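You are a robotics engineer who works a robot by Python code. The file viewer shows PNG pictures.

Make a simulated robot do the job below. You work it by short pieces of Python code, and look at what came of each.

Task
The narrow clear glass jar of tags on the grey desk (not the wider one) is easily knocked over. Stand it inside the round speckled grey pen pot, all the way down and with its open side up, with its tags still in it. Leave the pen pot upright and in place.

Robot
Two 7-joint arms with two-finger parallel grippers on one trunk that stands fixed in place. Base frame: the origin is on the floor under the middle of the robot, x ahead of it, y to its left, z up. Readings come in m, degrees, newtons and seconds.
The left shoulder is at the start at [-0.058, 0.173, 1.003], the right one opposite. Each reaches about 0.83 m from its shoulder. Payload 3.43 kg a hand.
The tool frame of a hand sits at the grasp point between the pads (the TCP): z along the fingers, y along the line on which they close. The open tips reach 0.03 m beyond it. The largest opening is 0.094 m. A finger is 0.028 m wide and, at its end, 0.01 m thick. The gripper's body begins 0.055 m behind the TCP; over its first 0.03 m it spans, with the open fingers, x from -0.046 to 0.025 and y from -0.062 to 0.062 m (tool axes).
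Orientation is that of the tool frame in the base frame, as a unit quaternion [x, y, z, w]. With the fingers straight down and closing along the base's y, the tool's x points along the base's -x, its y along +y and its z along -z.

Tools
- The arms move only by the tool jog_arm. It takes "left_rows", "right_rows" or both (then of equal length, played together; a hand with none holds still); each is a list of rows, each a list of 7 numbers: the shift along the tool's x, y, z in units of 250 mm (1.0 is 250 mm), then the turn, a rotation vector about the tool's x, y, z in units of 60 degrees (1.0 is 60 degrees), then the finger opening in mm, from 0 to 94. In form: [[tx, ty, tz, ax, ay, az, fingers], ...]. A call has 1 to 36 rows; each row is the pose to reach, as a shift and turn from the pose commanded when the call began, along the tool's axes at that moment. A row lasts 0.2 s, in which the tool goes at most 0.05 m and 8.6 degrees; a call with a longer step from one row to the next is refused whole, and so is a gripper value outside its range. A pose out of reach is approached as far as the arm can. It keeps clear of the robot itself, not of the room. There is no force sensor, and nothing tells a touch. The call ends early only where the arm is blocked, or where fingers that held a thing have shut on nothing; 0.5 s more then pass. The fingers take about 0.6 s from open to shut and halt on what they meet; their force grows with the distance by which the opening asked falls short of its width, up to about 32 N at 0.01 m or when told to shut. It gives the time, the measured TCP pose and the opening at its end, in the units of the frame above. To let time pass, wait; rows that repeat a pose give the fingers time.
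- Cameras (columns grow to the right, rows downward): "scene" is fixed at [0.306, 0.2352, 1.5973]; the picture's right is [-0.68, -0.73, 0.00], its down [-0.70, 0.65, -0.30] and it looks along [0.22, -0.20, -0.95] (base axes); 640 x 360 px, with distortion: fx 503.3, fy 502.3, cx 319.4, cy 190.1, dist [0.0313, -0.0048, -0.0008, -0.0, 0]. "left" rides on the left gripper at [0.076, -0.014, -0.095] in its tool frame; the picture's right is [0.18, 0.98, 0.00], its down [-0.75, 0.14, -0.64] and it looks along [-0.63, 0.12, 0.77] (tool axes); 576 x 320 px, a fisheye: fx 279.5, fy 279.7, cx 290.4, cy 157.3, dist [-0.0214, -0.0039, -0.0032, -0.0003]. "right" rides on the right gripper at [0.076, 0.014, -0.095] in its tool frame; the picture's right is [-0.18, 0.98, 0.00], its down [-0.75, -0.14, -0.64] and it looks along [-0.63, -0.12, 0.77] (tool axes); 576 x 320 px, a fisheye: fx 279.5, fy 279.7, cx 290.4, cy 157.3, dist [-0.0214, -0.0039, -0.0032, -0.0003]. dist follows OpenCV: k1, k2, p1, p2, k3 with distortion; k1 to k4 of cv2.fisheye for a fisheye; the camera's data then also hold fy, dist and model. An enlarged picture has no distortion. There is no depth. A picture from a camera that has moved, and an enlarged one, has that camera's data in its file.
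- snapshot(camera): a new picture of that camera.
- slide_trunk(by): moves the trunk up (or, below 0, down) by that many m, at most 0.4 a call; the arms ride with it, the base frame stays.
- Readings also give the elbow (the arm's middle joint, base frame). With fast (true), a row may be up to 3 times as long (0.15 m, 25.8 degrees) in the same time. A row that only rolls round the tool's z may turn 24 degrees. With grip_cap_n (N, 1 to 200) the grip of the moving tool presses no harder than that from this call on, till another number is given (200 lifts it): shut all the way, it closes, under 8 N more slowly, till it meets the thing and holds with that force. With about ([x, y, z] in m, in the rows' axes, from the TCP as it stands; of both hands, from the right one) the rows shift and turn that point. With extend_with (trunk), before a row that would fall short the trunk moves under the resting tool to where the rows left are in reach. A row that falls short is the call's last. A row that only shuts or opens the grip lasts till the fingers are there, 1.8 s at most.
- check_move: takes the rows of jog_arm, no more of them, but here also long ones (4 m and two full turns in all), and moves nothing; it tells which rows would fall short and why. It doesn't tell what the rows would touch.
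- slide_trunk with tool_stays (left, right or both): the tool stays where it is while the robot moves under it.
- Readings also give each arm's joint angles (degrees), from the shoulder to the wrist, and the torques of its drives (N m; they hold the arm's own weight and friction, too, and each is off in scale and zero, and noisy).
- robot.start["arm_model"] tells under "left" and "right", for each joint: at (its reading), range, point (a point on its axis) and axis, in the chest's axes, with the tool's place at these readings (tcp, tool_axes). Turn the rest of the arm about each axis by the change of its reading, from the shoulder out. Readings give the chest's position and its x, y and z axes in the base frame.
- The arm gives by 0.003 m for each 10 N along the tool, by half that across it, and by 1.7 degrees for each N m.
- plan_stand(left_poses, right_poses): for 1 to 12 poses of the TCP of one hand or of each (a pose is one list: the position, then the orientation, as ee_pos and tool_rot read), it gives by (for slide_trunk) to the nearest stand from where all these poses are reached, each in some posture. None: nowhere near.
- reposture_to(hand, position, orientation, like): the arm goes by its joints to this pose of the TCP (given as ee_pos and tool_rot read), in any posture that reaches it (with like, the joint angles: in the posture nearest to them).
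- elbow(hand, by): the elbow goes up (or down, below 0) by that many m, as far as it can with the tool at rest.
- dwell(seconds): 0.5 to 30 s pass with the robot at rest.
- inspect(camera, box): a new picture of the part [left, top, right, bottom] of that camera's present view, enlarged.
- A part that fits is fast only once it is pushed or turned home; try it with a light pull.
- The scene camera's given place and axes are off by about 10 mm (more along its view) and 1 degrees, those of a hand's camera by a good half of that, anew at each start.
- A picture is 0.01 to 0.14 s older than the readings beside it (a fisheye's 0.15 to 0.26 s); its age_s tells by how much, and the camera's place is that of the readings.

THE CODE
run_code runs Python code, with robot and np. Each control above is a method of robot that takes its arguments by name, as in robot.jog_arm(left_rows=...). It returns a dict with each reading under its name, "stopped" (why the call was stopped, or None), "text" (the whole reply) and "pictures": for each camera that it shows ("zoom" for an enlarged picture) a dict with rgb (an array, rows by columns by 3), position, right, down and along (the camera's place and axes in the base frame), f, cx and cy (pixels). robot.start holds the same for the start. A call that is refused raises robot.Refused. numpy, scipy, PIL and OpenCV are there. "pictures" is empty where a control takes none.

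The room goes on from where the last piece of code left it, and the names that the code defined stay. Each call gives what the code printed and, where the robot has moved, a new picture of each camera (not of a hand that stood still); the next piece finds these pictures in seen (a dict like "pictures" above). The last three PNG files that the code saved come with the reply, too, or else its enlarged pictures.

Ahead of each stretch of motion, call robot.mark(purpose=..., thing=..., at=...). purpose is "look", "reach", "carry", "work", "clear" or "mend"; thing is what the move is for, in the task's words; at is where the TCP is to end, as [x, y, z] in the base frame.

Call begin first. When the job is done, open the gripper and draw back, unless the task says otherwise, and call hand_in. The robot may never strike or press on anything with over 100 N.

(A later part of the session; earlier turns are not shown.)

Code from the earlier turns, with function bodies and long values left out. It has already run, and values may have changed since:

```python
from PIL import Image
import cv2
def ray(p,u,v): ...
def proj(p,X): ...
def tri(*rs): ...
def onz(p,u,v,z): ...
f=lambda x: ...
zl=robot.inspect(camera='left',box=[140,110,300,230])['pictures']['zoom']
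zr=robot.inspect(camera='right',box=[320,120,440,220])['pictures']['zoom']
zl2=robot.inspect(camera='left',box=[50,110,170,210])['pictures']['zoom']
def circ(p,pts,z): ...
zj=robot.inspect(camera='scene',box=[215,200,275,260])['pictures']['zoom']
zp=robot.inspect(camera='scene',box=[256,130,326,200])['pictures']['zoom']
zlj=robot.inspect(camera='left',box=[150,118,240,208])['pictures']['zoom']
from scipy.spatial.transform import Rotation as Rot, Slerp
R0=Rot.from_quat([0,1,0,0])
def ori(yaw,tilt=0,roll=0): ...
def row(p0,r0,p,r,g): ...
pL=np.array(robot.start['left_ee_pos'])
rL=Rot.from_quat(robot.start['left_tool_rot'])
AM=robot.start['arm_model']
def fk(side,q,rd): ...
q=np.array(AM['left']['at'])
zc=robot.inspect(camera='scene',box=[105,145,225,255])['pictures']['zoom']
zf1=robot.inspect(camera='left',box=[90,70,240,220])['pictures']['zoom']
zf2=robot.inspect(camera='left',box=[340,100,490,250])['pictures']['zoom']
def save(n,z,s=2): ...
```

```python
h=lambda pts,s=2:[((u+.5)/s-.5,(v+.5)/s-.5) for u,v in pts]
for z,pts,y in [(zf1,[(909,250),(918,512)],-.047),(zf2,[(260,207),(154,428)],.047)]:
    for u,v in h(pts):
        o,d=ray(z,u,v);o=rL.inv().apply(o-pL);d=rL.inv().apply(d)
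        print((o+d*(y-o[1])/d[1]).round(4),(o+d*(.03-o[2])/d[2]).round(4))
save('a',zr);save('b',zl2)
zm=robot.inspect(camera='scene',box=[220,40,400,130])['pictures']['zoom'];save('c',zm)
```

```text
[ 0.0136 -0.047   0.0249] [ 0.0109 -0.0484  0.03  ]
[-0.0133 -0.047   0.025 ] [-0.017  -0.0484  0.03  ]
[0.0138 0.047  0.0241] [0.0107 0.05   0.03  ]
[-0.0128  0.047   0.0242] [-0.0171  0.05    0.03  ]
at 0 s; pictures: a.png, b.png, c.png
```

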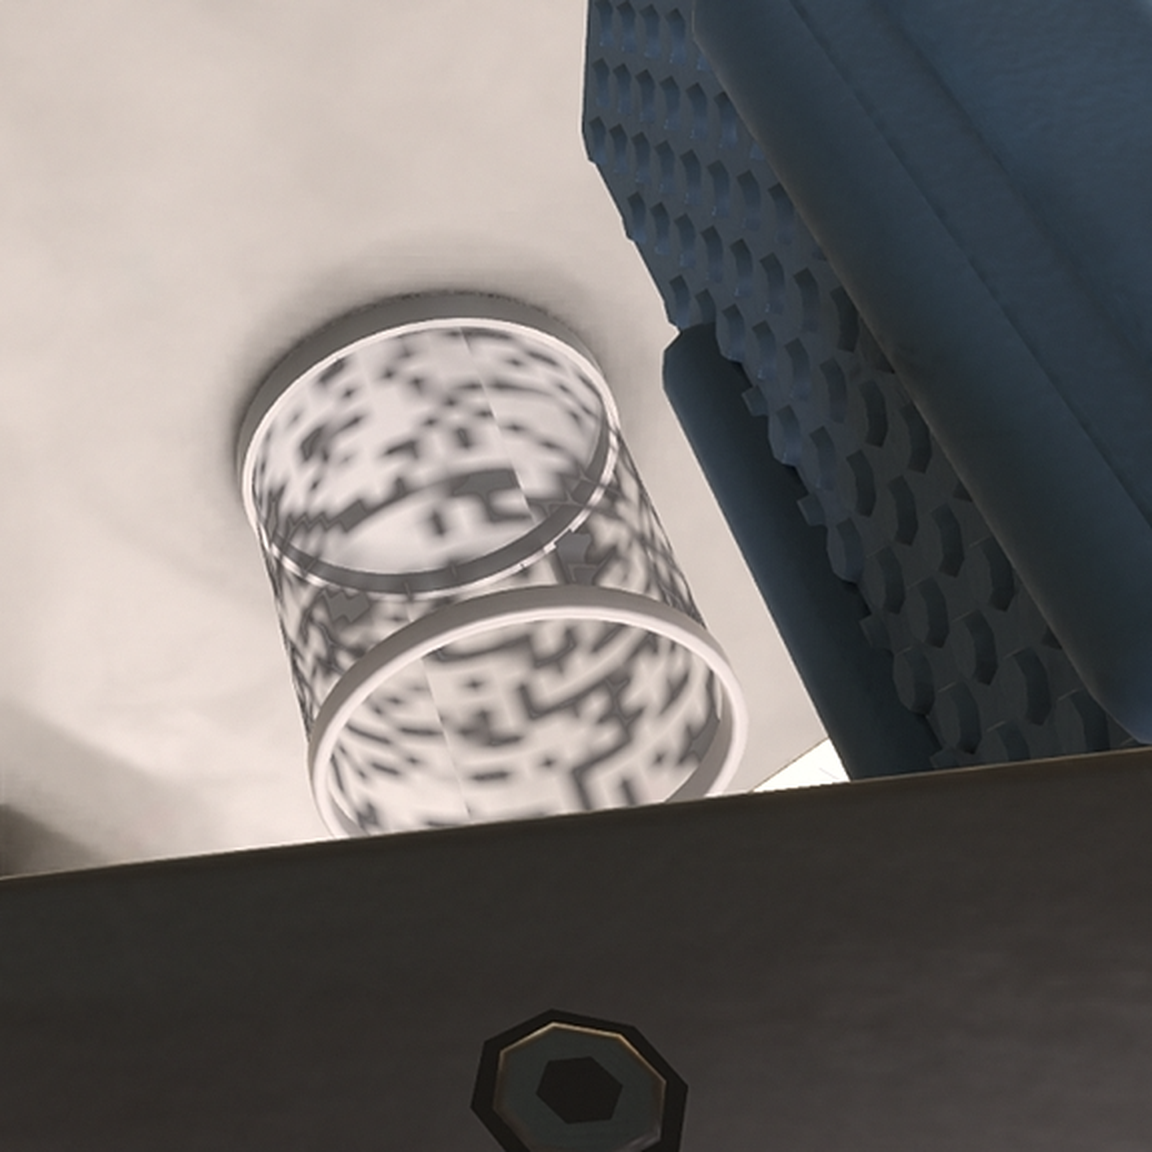

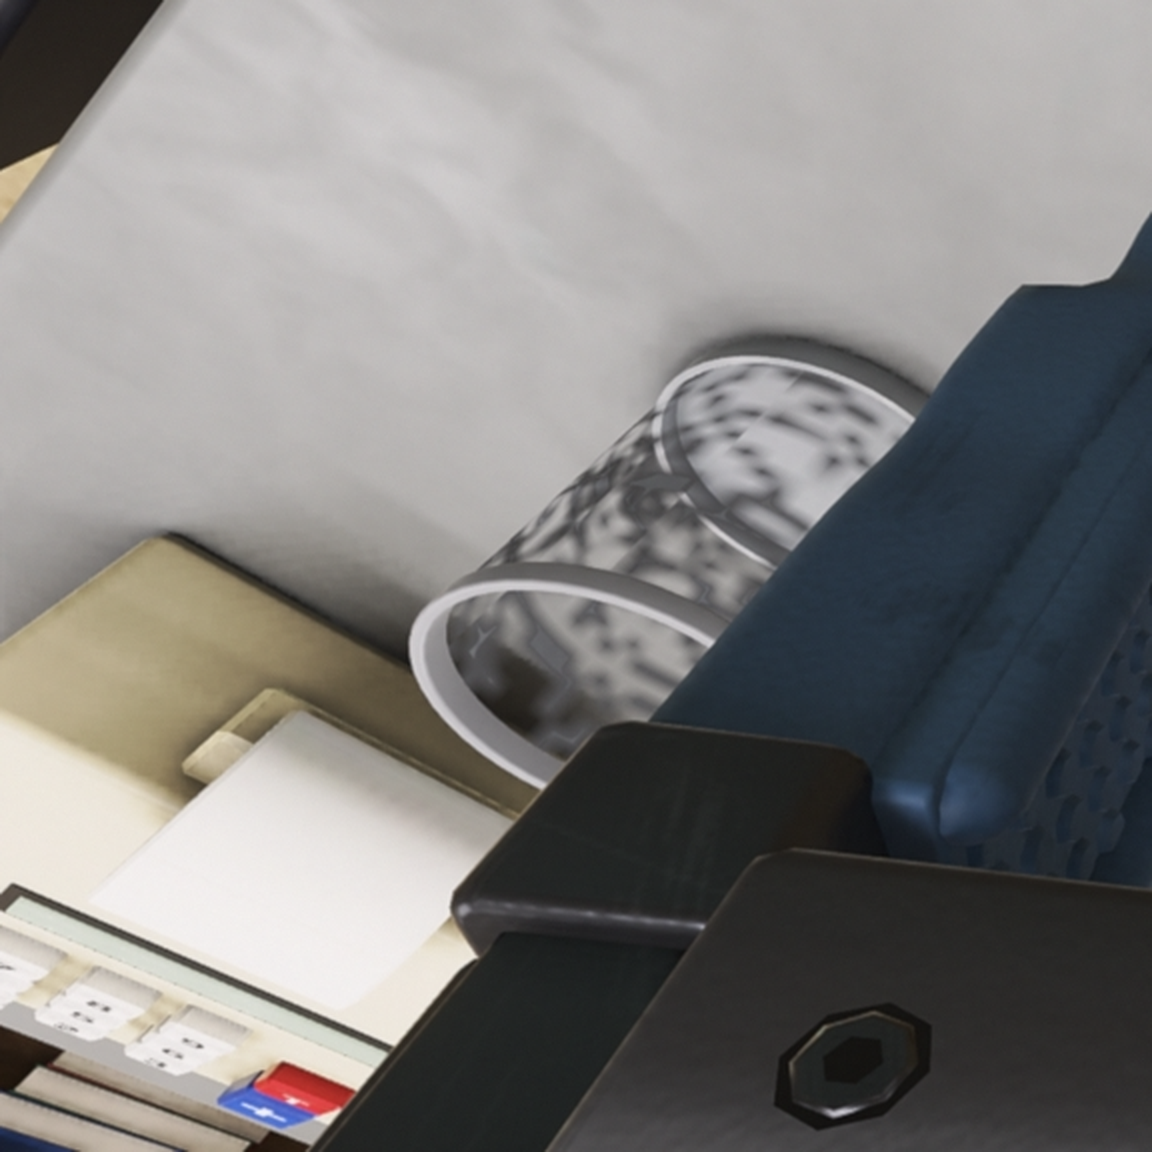

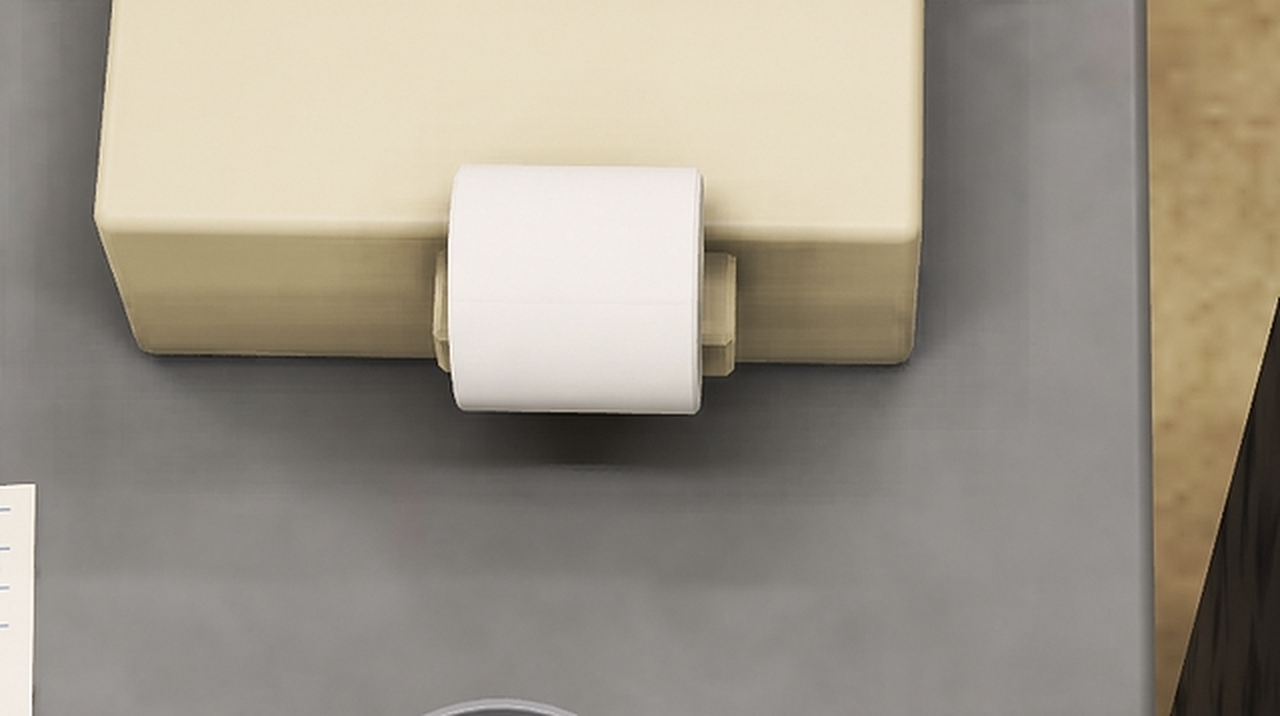

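```python
zg1=robot.inspect(camera='right',box=[90,100,240,250])['pictures']['zoom']
zg2=robot.inspect(camera='right',box=[340,60,490,210])['pictures']['zoom']
zs=robot.inspect(camera='scene',box=[440,185,520,255])['pictures']['zoom']
save('a',zg1);save('b',zg2);save('c',zs)
```

```text
at 0 s; pictures: a.png, b.png, c.png
```

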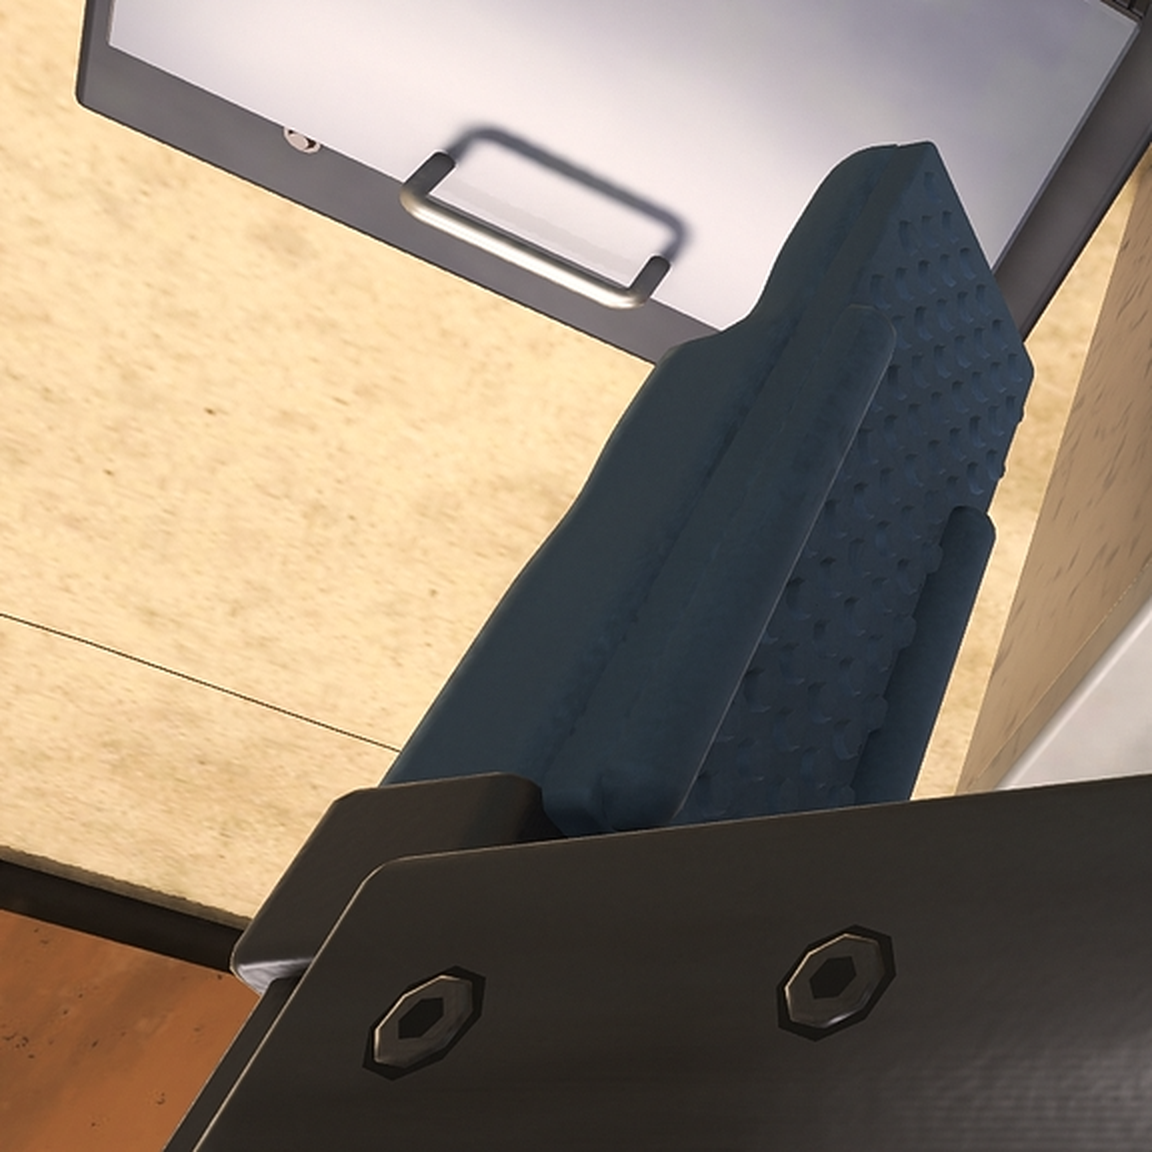

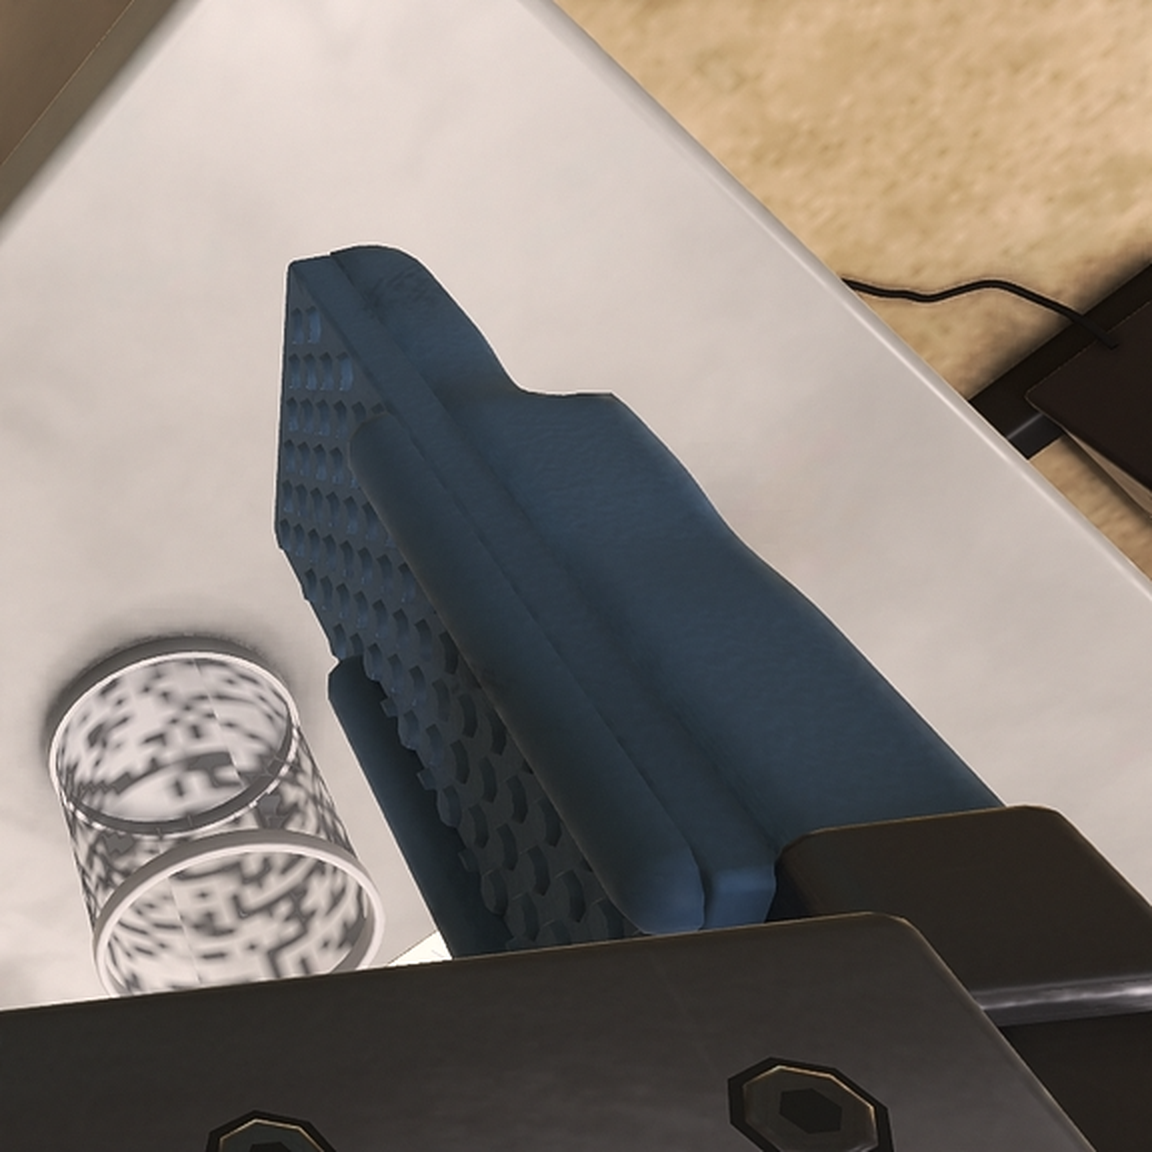

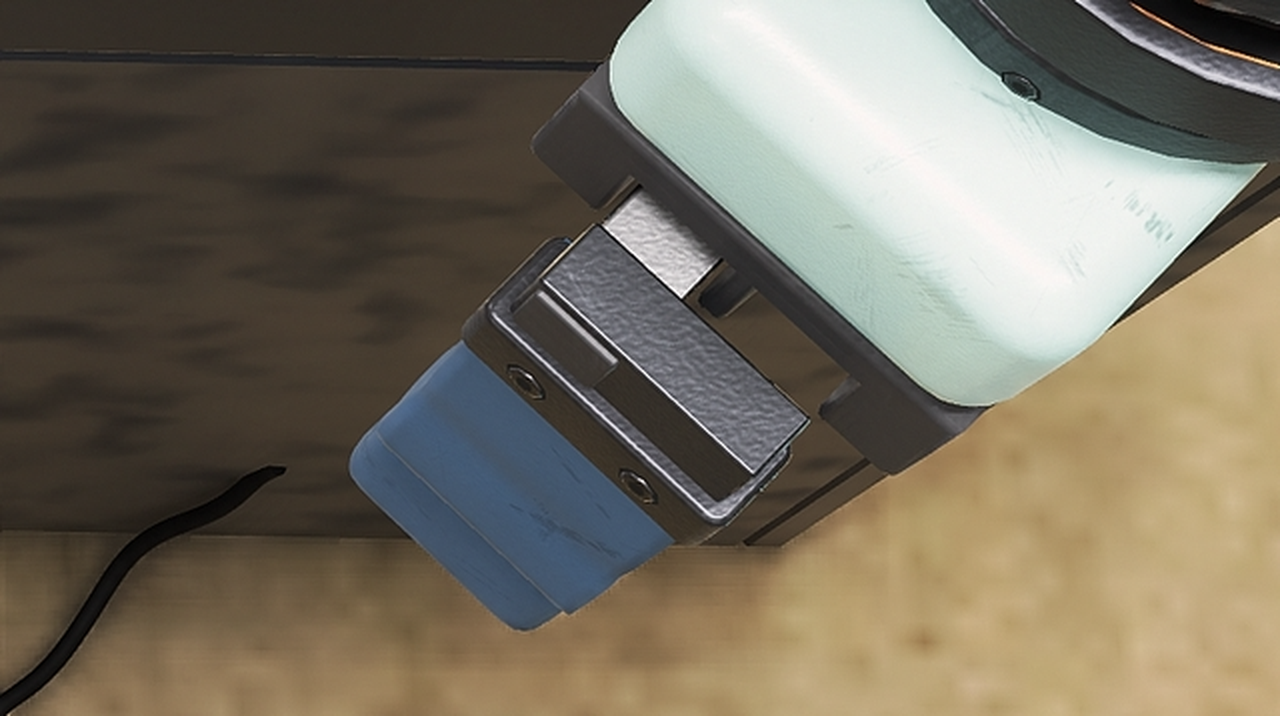

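```python
from scipy.optimize import least_squares
pR=np.array(robot.start['right_ee_pos']); rR=Rot.from_quat(robot.start['right_tool_rot'])
for z,pts,y in [(zg1,[(933,141),(1035,370)],-.047),(zg2,[(288,261),(274,530)],.047)]:
    for u,v in h(pts):
        o,d=ray(z,u,v);o=rR.inv().apply(o-pR);d=rR.inv().apply(d)
        print((o+d*(y-o[1])/d[1]).round(4),(o+d*(.03-o[2])/d[2]).round(4))
def cor(p,e):
    A=np.stack([p['right'],p['down'],p['along']],1)
    U,_,Vt=np.linalg.svd(A);A=U@Vt
    q=dict(p);q['position']=np.array(p['position'])+A@e[:3]
    B=A@Rot.from_rotvec(e[3:]).as_matrix()
    q['right'],q['down'],q['along']=B.T
    return q
TH=np.linspace(0,2*np.pi,241)
def ring(c,r,z): return np.c_[c[0]+r*np.cos(TH),c[1]+r*np.sin(TH),np.full(len(TH),z)]
def sdist(poly,pts):
    out=[];a=poly[:-1];b=poly[1:];ab=b-a;n=(ab**2).sum(1)+1e-12
    for p in np.array(pts):
        t=np.clip(((p-a)*ab).sum(1)/n,0,1);d=p-(a+t[:,None]*ab);i=np.argmin((d**2).sum(1))
        out.append(np.hypot(*d[i])*np.sign(ab[i,0]*d[i,1]-ab[i,1]*d[i,0]))
    return np.array(out)
from scipy.spatial import ConvexHull
def hull(P):
    v=ConvexHull(P).vertices; return P[np.r_[v,v[0]]]
V={'scene':np.zeros(6),'left':np.zeros(6),'right':np.zeros(6),'zd':np.array([.775]),
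   'pot':np.array([.547,.074,.0395,.0368,.095,.008,.0385]), # cx cy Rout Rin H hband Rband
   'jar':np.array([.51,.2,.0285,.0235,.021,.118,.103,.005]), # cx cy R Rtop_out Rtop_in H Hshoulder hfoot
   'tip':np.array([.0138,.047,.029])}
PRI={'scene':(np.zeros(6),np.array([.007,.007,.015,.012,.012,.012])),
     'left':(np.zeros(6),np.array([.004]*3+[.007]*3)),'right':(np.zeros(6),np.array([.004]*3+[.007]*3)),
     'tip':(np.array([.0138,.047,.029]),np.array([.0006,.001,.0015])),
     'jar':(V['jar'].copy(),np.array([1,1,1,1,1,1,.02,.004]))}
OBS=[]
def pt(name,cam,pic,uv,s=2,desk=True,sig=.7):
    uv=h([uv],s)[0]
    if name not in V: V[name]=onz(cor(pic,V[cam]),*uv,V['zd'][0])[:2 if desk else 3]
    OBS.append((name,cam,pic,(lambda W,c,uv=uv,name=name,sig=sig:(proj(c,np.r_[W[name],W['zd']][:3])[0]-uv)/sig)))
def curve(name,cam,pic,pts,fn,s=2,sig=.8,hl=False):
    pts=h(pts,s)
    OBS.append((name,cam,pic,(lambda W,c:sdist(hull(proj(c,fn(W))) if hl else proj(c,fn(W)),pts)/sig)))
potO=lambda W:ring(W['pot'],W['pot'][2],W['zd'][0]+W['pot'][4]-.0006)
potI=lambda W:ring(W['pot'],W['pot'][3],W['zd'][0]+W['pot'][4]-.0006)
potB=lambda W:ring(W['pot'],W['pot'][6],W['zd'][0]+W['pot'][5])
potF=lambda W:ring(W['pot'],W['pot'][6]+.0005,W['zd'][0]+.0003)
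jarO=lambda W:ring(W['jar'],W['jar'][3],W['zd'][0]+W['jar'][5]-.0005)
jarI=lambda W:ring(W['jar'],W['jar'][4],W['zd'][0]+W['jar'][5]-.0005)
jarS=lambda W:np.r_[jarO(W),ring(W['jar'],W['jar'][2],W['zd'][0]+W['jar'][6]),ring(W['jar'],W['jar'][2],W['zd'][0]+W['jar'][7])]
for n,uv in dict(c1a=(791,684),c1b=(326,641),c1c=(386,370),c1d=(839,411),c2a=(912,313),c2b=(457,304),c2c=(492,49),c2d=(936,56)).items(): pt(n,'scene',zc,uv)
for n,uv in dict(c1a=(423,291),c1b=(545.5,424),c1c=(442,461.5),c2b=(399.5,459)).items(): pt(n,'left',zl,uv,s=1)
pt('c1d','left',zlj,(894,854));pt('c2a','left',zlj,(690,860))
curve('potO','scene',zp,[(374,270),(885,270),(630,31)],potO)
curve('potI','scene',zp,[(391,280),(868,280),(630,492)],potI)
curve('potB','scene',zp,[(660,666),(670,236),(897,450)],potB)
curve('potO','right',zr,[(310,775),(749,725),(330,835),(720,795)],potO)
curve('potI','right',zr,[(570,618),(425,655),(328,770),(700,655)],potI)
curve('potB','right',zr,[(455,322),(246,485),(420,597),(360,345),(580,358)],potB)
curve('potF','right',zr,[(450,292),(350,316)],potF,sig=1.2)
curve('potO','left',zl2,[(409,652),(540,788),(450,729)],potO)
curve('potI','left',zl2,[(530,589),(705,646),(460,602)],potI)
curve('potB','left',zl2,[(755,359),(657,425),(912,420),(770,565)],potB)
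curve('potF','left',zl2,[(780,337),(928,397)],potF,sig=1.2)
curve('jarO','scene',zj,[(600,79),(480,119)],jarO)
curve('jarI','scene',zj,[(414,285),(590,445),(765,275)],jarI,sig=1.2)
curve('jarS','scene',zj,[(924,435),(725,657),(386,330),(870,578),(880,330),(440,457)],jarS,hl=True,sig=1.2)
curve('jarO','left',zlj,[(400,1075),(500,1050)],jarO,sig=1.5)
curve('jarI','left',zlj,[(465,826),(552,940)],jarI,sig=1.5)
curve('jarS','left',zlj,[(851,330),(765,600),(700,785),(660,880),(700,103),(800,172)],jarS,hl=True,sig=1.5)
def tipobs(cam,pic,p,r,uv,sx,sy,half=None):
    uv=h([uv])[0]
    OBS.append(('tip',cam,pic,lambda W,c:(proj(c,p+r.apply((W['tip']+[0,0 if half is None else half-.047,0])*[sx,sy,1]))[0]-uv)/1.5))
for a in [('left',zf1,pL,rL,(909,250),1,-1),('left',zf1,pL,rL,(918,512),-1,-1),('left',zf2,pL,rL,(260,207),1,1),('left',zf2,pL,rL,(154,428),-1,1),
          ('right',zg1,pR,rR,(933,141),1,-1),('right',zg1,pR,rR,(1035,370),-1,-1),('right',zg2,pR,rR,(288,261),1,1),('right',zg2,pR,rR,(274,530),-1,1)]: tipobs(*a)
def solve(verbose=True):
    ks=list(V);ns=np.cumsum([0]+[len(V[k]) for k in ks])
    un=lambda x:{k:x[ns[i]:ns[i+1]] for i,k in enumerate(ks)}
    def cam_of(W,cam,pic):
        e=W[cam]+(W[pic['view']] if 'view' in pic else 0); return cor(pic,e)
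    def res(x):
        W=un(x)
        return np.concatenate([fn(W,cam_of(W,cam,pic)) for n,cam,pic,fn in OBS]+[(W[k]-m)/s for k,(m,s) in PRI.items()])
    r=least_squares(res,np.concatenate([V[k] for k in ks]),x_scale=.001,loss='soft_l1',f_scale=2,diff_step=None,max_nfev=40)
    V.update(un(r.x));sd=un(np.sqrt(np.diag(np.linalg.pinv(r.jac.T@r.jac))))
    for k in ks:
        if k[0]!='c': print(k,(V[k]*1000).round(1),'+-',(sd[k]*1000).round(1))
    if verbose:
        for n,cam,pic,fn in OBS:
            e=fn(V,cam_of(V,cam,pic))
            if abs(e).max()>1.8: print(n,cam,e.round(1))
np.set_printoptions(suppress=True,linewidth=160)
solve()
```

```text
[ 0.0121 -0.047   0.0408] [ 0.0171 -0.0421  0.03  ]
[-0.0172 -0.047   0.0409] [-0.0097 -0.042   0.03  ]
[0.0259 0.047  0.011 ] [0.0169 0.0527 0.03  ]
[0.0029 0.047  0.0111] [-0.0102  0.0527  0.03  ]
scene [-11.   -3.5  -7.1   0.2 -11.7  18.9] +- [2.1 2.5 2.9 2.7 2.6 3.2]
left [ 0.4 -2.4  1.4 -0.6 -3.1 -2.7] +- [0.5 0.9 2.1 2.7 2.9 2.1]
right [-3.4  3.9  1.  -2.3 -6.6 -4.1] +- [0.6 1.  2.1 2.7 3.6 2.4]
zd [740.9] +- [3.2]
pot [573.3  80.3  41.   38.2  98.    9.9  40.2] +- [2.3 0.9 0.2 0.2 0.7 0.5 0.2]
jar [538.1 212.7  29.6  25.   22.6 119.4 100.9   2.5] +- [2.  0.6 0.2 0.3 0.2 1.1 2.5 0.9]
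tip [13.6 47.7 29. ] +- [0.2 0.7 1.4]
potB scene [-0.  -0.6  1.9]
jarS scene [-1.   0.5  0.   2.4  1.3 -0.3]
jarS left [ 2.4 -1.2 -2.  -0.3 -1.  -0. ]
at 0 s; pictures: none, as the robot has not moved
```

```python
def overlay(n,cam,pic,polys,s=2,crop=None):
    e=V[cam]+(V[pic['view']] if 'view' in pic else 0)
    c=cor(pic,e);im=np.array(Image.fromarray(pic['rgb']).resize((int(pic['rgb'].shape[1]*s),int(pic['rgb'].shape[0]*s)),Image.LANCZOS))
    cols=[(255,0,0),(0,200,0),(0,80,255),(255,0,255),(0,220,220),(255,160,0)]
    for i,X in enumerate(polys):
        P=(proj(c,X)+.5)*s-.5
        for u,v in P[::2] if len(P)>20 else P:
            if abs(u)<5000 and abs(v)<5000: cv2.circle(im,(int(round(u)),int(round(v))),1,cols[i%6],-1)
    if crop: im=im[crop[1]:crop[3],crop[0]:crop[2]]
    Image.fromarray(im).save(n+'.png')
def jarrings(W=V): return [jarO(W),jarI(W),ring(W['jar'],W['jar'][2],W['zd'][0]+W['jar'][6]),ring(W['jar'],W['jar'][2],W['zd'][0]+W['jar'][7])]
def potrings(W=V): return [potO(W),potI(W),potB(W),potF(W),ring(W['pot'],W['pot'][3],W['zd'][0]+.003)]
overlay('a','scene',zj,jarrings());overlay('b','left',zlj,jarrings());overlay('c','scene',zp,potrings())
```

```text
at 0 s; pictures: a.png, b.png, c.png
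```

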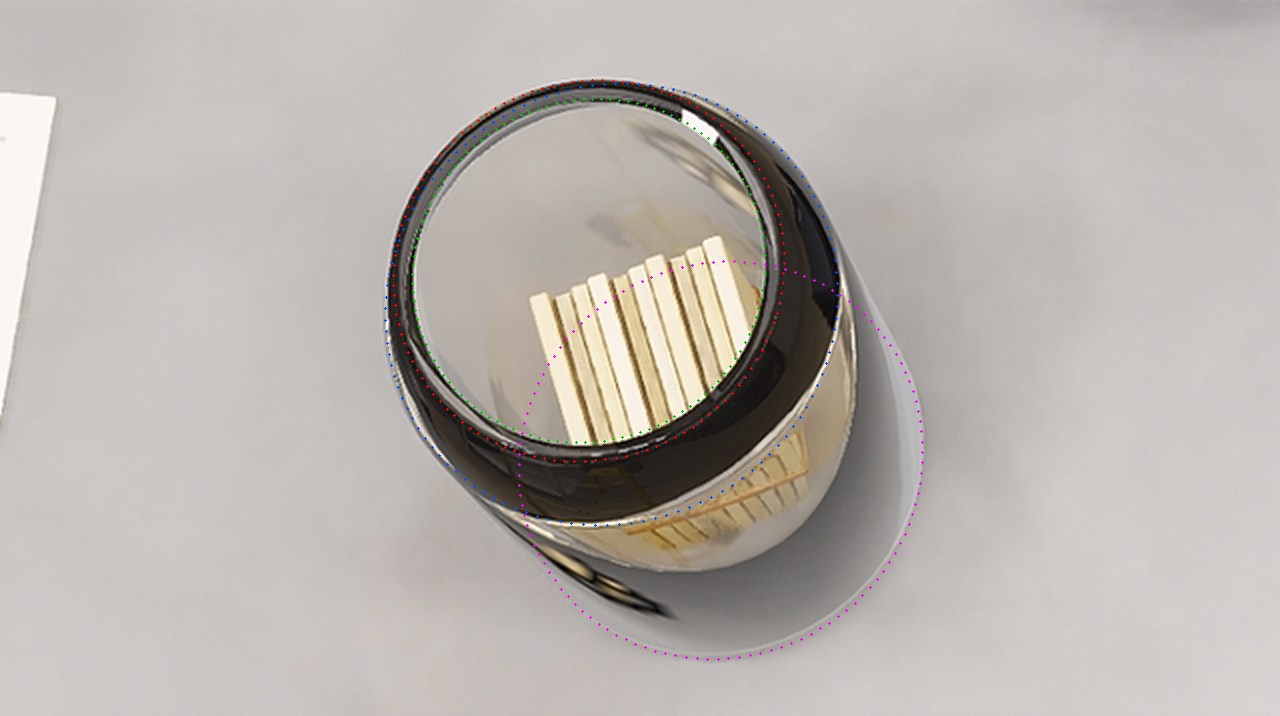

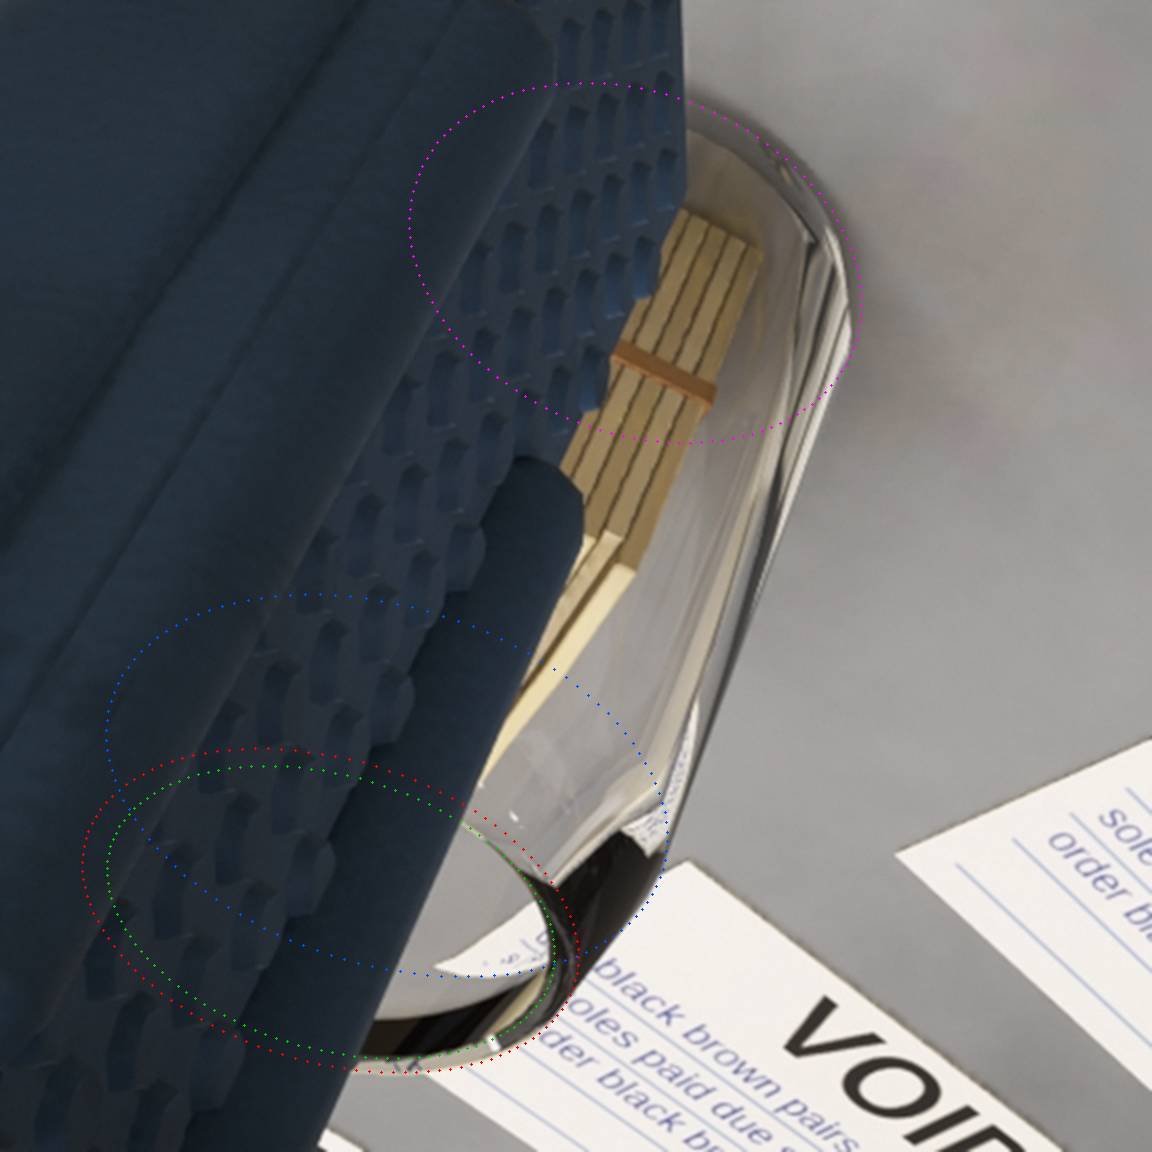

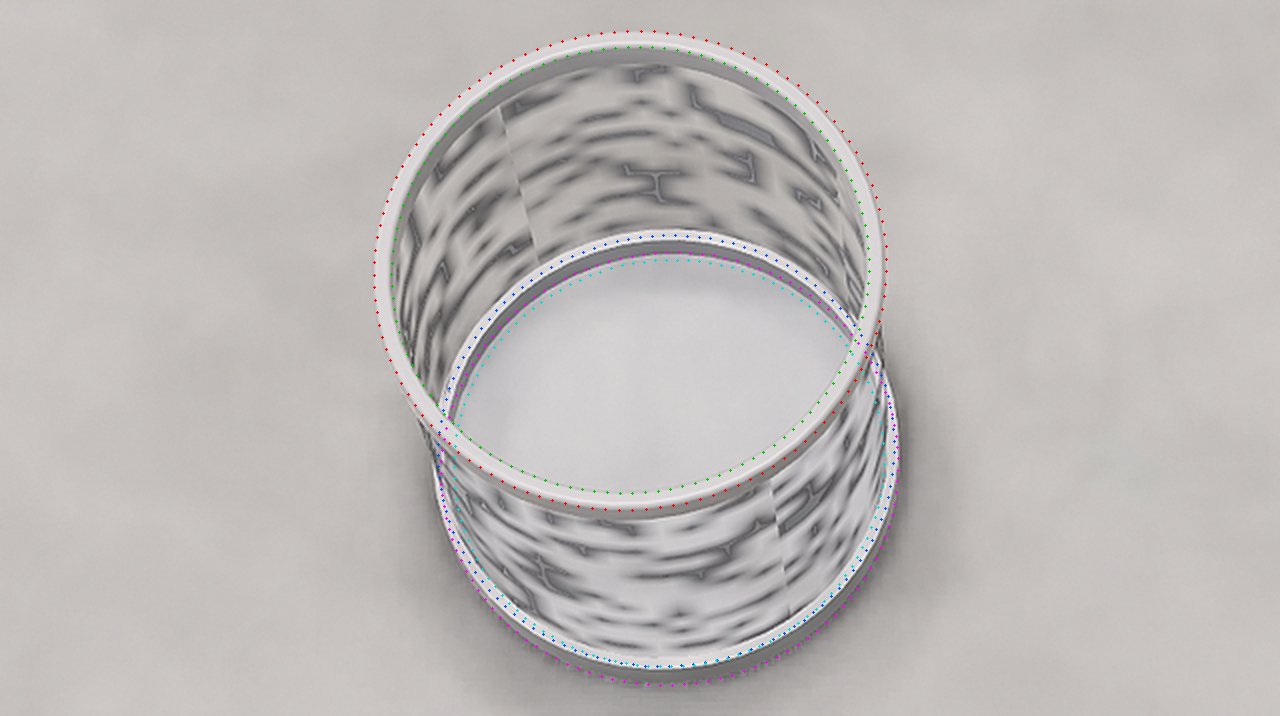

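```python
def tcp_for(xy,ztip,r,xo=.005): return np.r_[xy[0],xy[1],ztip]-r.apply([xo,0,.0295])
zd=V['zd'][0]
for yaw,tilt in [(0,12),(-5,15),(-5,17),(-5,20)]:
    r=ori(yaw,tilt)
    g=tcp_for(V['jar'],zd+.0985,r);pp=tcp_for(V['pot'],zd+.1015,r)
    pts=[g+[0,0,.06],g,g+[0,0,.115],(g+pp)/2+[0,0,.118],pp+[0,0,.112],pp,pp+[0,0,.06]]
    print(yaw,tilt,[round(float(np.linalg.norm(p-r.apply([0,0,.205])-[-.058,.173,1.003])),3) for p in pts])
    print(robot.check_move(left_rows=[row(pL,rL,p,r,94) for p in pts])['text'],robot.plan_stand(left_poses=[[float(x) for x in np.r_[p,r.as_quat()]] for p in pts])['text'])
```

```text
0 12 [0.568, 0.558, 0.583, 0.6, 0.622, 0.599, 0.609]
every row is in reach by: None
-5 15 [0.556, 0.546, 0.571, 0.588, 0.609, 0.586, 0.596]
every row is in reach by: None
-5 17 [0.548, 0.538, 0.563, 0.58, 0.601, 0.578, 0.588]
every row is in reach by: None
-5 20 [0.536, 0.526, 0.551, 0.567, 0.589, 0.566, 0.576]
every row is in reach by: 0.0
at 0 s; pictures: scene
```

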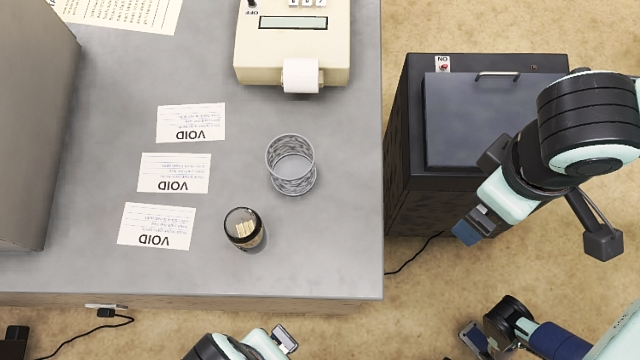

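```python
RG=ori(-5,17)
state={'p':pL.copy(),'r':rL,'rd':robot.start}
def play(poses,**kw):
    rows=[[float(x) for x in row(state['p'],state['r'],p,r,g)] for p,r,g in poses]
    o=robot.jog_arm(left_rows=rows,**kw)
    state['rd']=o
    if o['stopped'] is None: state['p']=np.array(poses[-1][0]);state['r']=poses[-1][1]
    else: state['p']=np.array(o['left_ee_pos']);state['r']=Rot.from_quat(o['left_tool_rot'])
    print(o['text']);print('cmd',state['p'].round(4),'rot err',(state['r'].inv()*Rot.from_quat(o['left_tool_rot'])).as_rotvec(degrees=True).round(2))
    return o
ease=lambda n:(1-np.cos(np.pi*np.arange(1,n+1)/n))/2
g=tcp_for(V['jar'],zd+.0985,RG);pre=g+[0,0,.068]
ctrl=np.r_[pL[:2]*.2+pre[:2]*.8,pL[2]-.01]
sl=Slerp([0,1],Rot.concatenate([rL,RG]))
poses=[((1-s)**2*pL+2*s*(1-s)*ctrl+s*s*pre,sl(min(1,s)),94) for s in ease(9)]
print(np.linalg.norm(np.diff([pL]+[p[0] for p in poses],axis=0),axis=1).round(3))
robot.mark(purpose='reach',thing='narrow clear glass jar of tags',at=[float(x) for x in g])
o1=play(poses)
```

```text
[0.01  0.028 0.039 0.042 0.038 0.029 0.019 0.011 0.003]
clock: 2.5
left_ee_pos: [0.535, 0.212, 0.9382]
left_tool_rot: [0.042, 0.988, -0.006, 0.149]
left_grip_width: 0.0939
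left_joint angles: [-2.6, 34.5, 1.1, 69.9, -23.8, 52.7, 4.6]
left_joint torques: [-6.09, -16.78, 2.14, -5.42, -0.16, -0.23, 0.11]
left_elbow: [0.1831, 0.2495, 1.2059]
right_ee_pos: [0.2965, -0.0143, 1.0425]
right_tool_rot: [0.0, 1.0, 0.0, 0.0]
right_grip_width: 0.0942
right_joint angles: [-35.3, 14.5, 3.6, 98.6, -22.5, 74.4, 44.9]
right_joint torques: [-4.65, -9.02, 1.86, -5.04, 0.06, -0.03, -0.01]
right_elbow: [0.0792, -0.2127, 1.2976]
left joints allow a turn about the tool's z of: [190.0, -210.0]
trunk travel left (down, up): [-0.28, 0.055]
chest position: [-0.0875, 0.0002, 1.0076]
chest axes: [[0.9897, 0.0, -0.1428], [0.0, 1.0, 0.0], [0.1428, 0.0, 0.9897]]
cmd [0.5343 0.213  0.9371] rot err [-0.08 -0.15 -0.12]
at 2 s; pictures: scene, left
```

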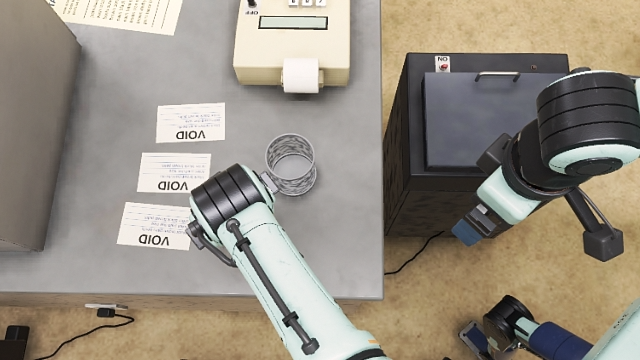

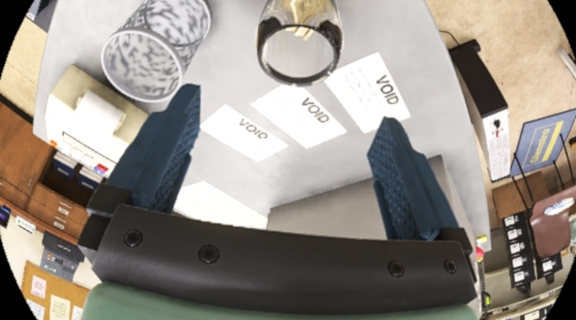

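```python
sn=robot.snapshot(camera='left');print(sn['text']);print({a:b for a,b in sn['pictures']['left'].items() if a!='rgb'});print(seen['left']['position'])
y1=robot.inspect(camera='left',box=[245,0,355,110])['pictures']['zoom']
y2=robot.inspect(camera='left',box=[95,0,215,120])['pictures']['zoom']
y3=robot.inspect(camera='left',box=[240,30,420,170])['pictures']['zoom']
overlay('a','left',y1,jarrings());overlay('b','left',y2,potrings());save('c',y3)
print((proj(cor(y3,V['left']),np.array([np.r_[V[k],zd] for k in V if k[0]=='c']))*2+.5).round(0),[k for k in V if k[0]=='c'])
```

```text
taken
{'position': array([0.4329, 0.2073, 1.0056]), 'right': array([-0.0933,  0.9942, -0.0538]), 'down': array([0.5418, 0.096 , 0.8351]), 'along': array([ 0.8353,  0.0488, -0.5476]), 'f': 279.5, 'cx': 290.4, 'cy': 157.3, 'fy': 279.7, 'dist': array([-0.0214, -0.0039, -0.0032, -0.0003]), 'model': 'fisheye', 'age_s': 0.232}
[0.4329 0.2073 1.0056]
[[ 827.  316.]
 [1016.  711.]
 [ 717.  813.]
 [ 472.  492.]
 [ 317.  504.]
 [ 618.  808.]
 [ 391.  902.]
 [  74.  654.]] ['c1a', 'c1b', 'c1c', 'c1d', 'c2a', 'c2b', 'c2c', 'c2d']
at 2 s; pictures: a.png, b.png, c.png
```

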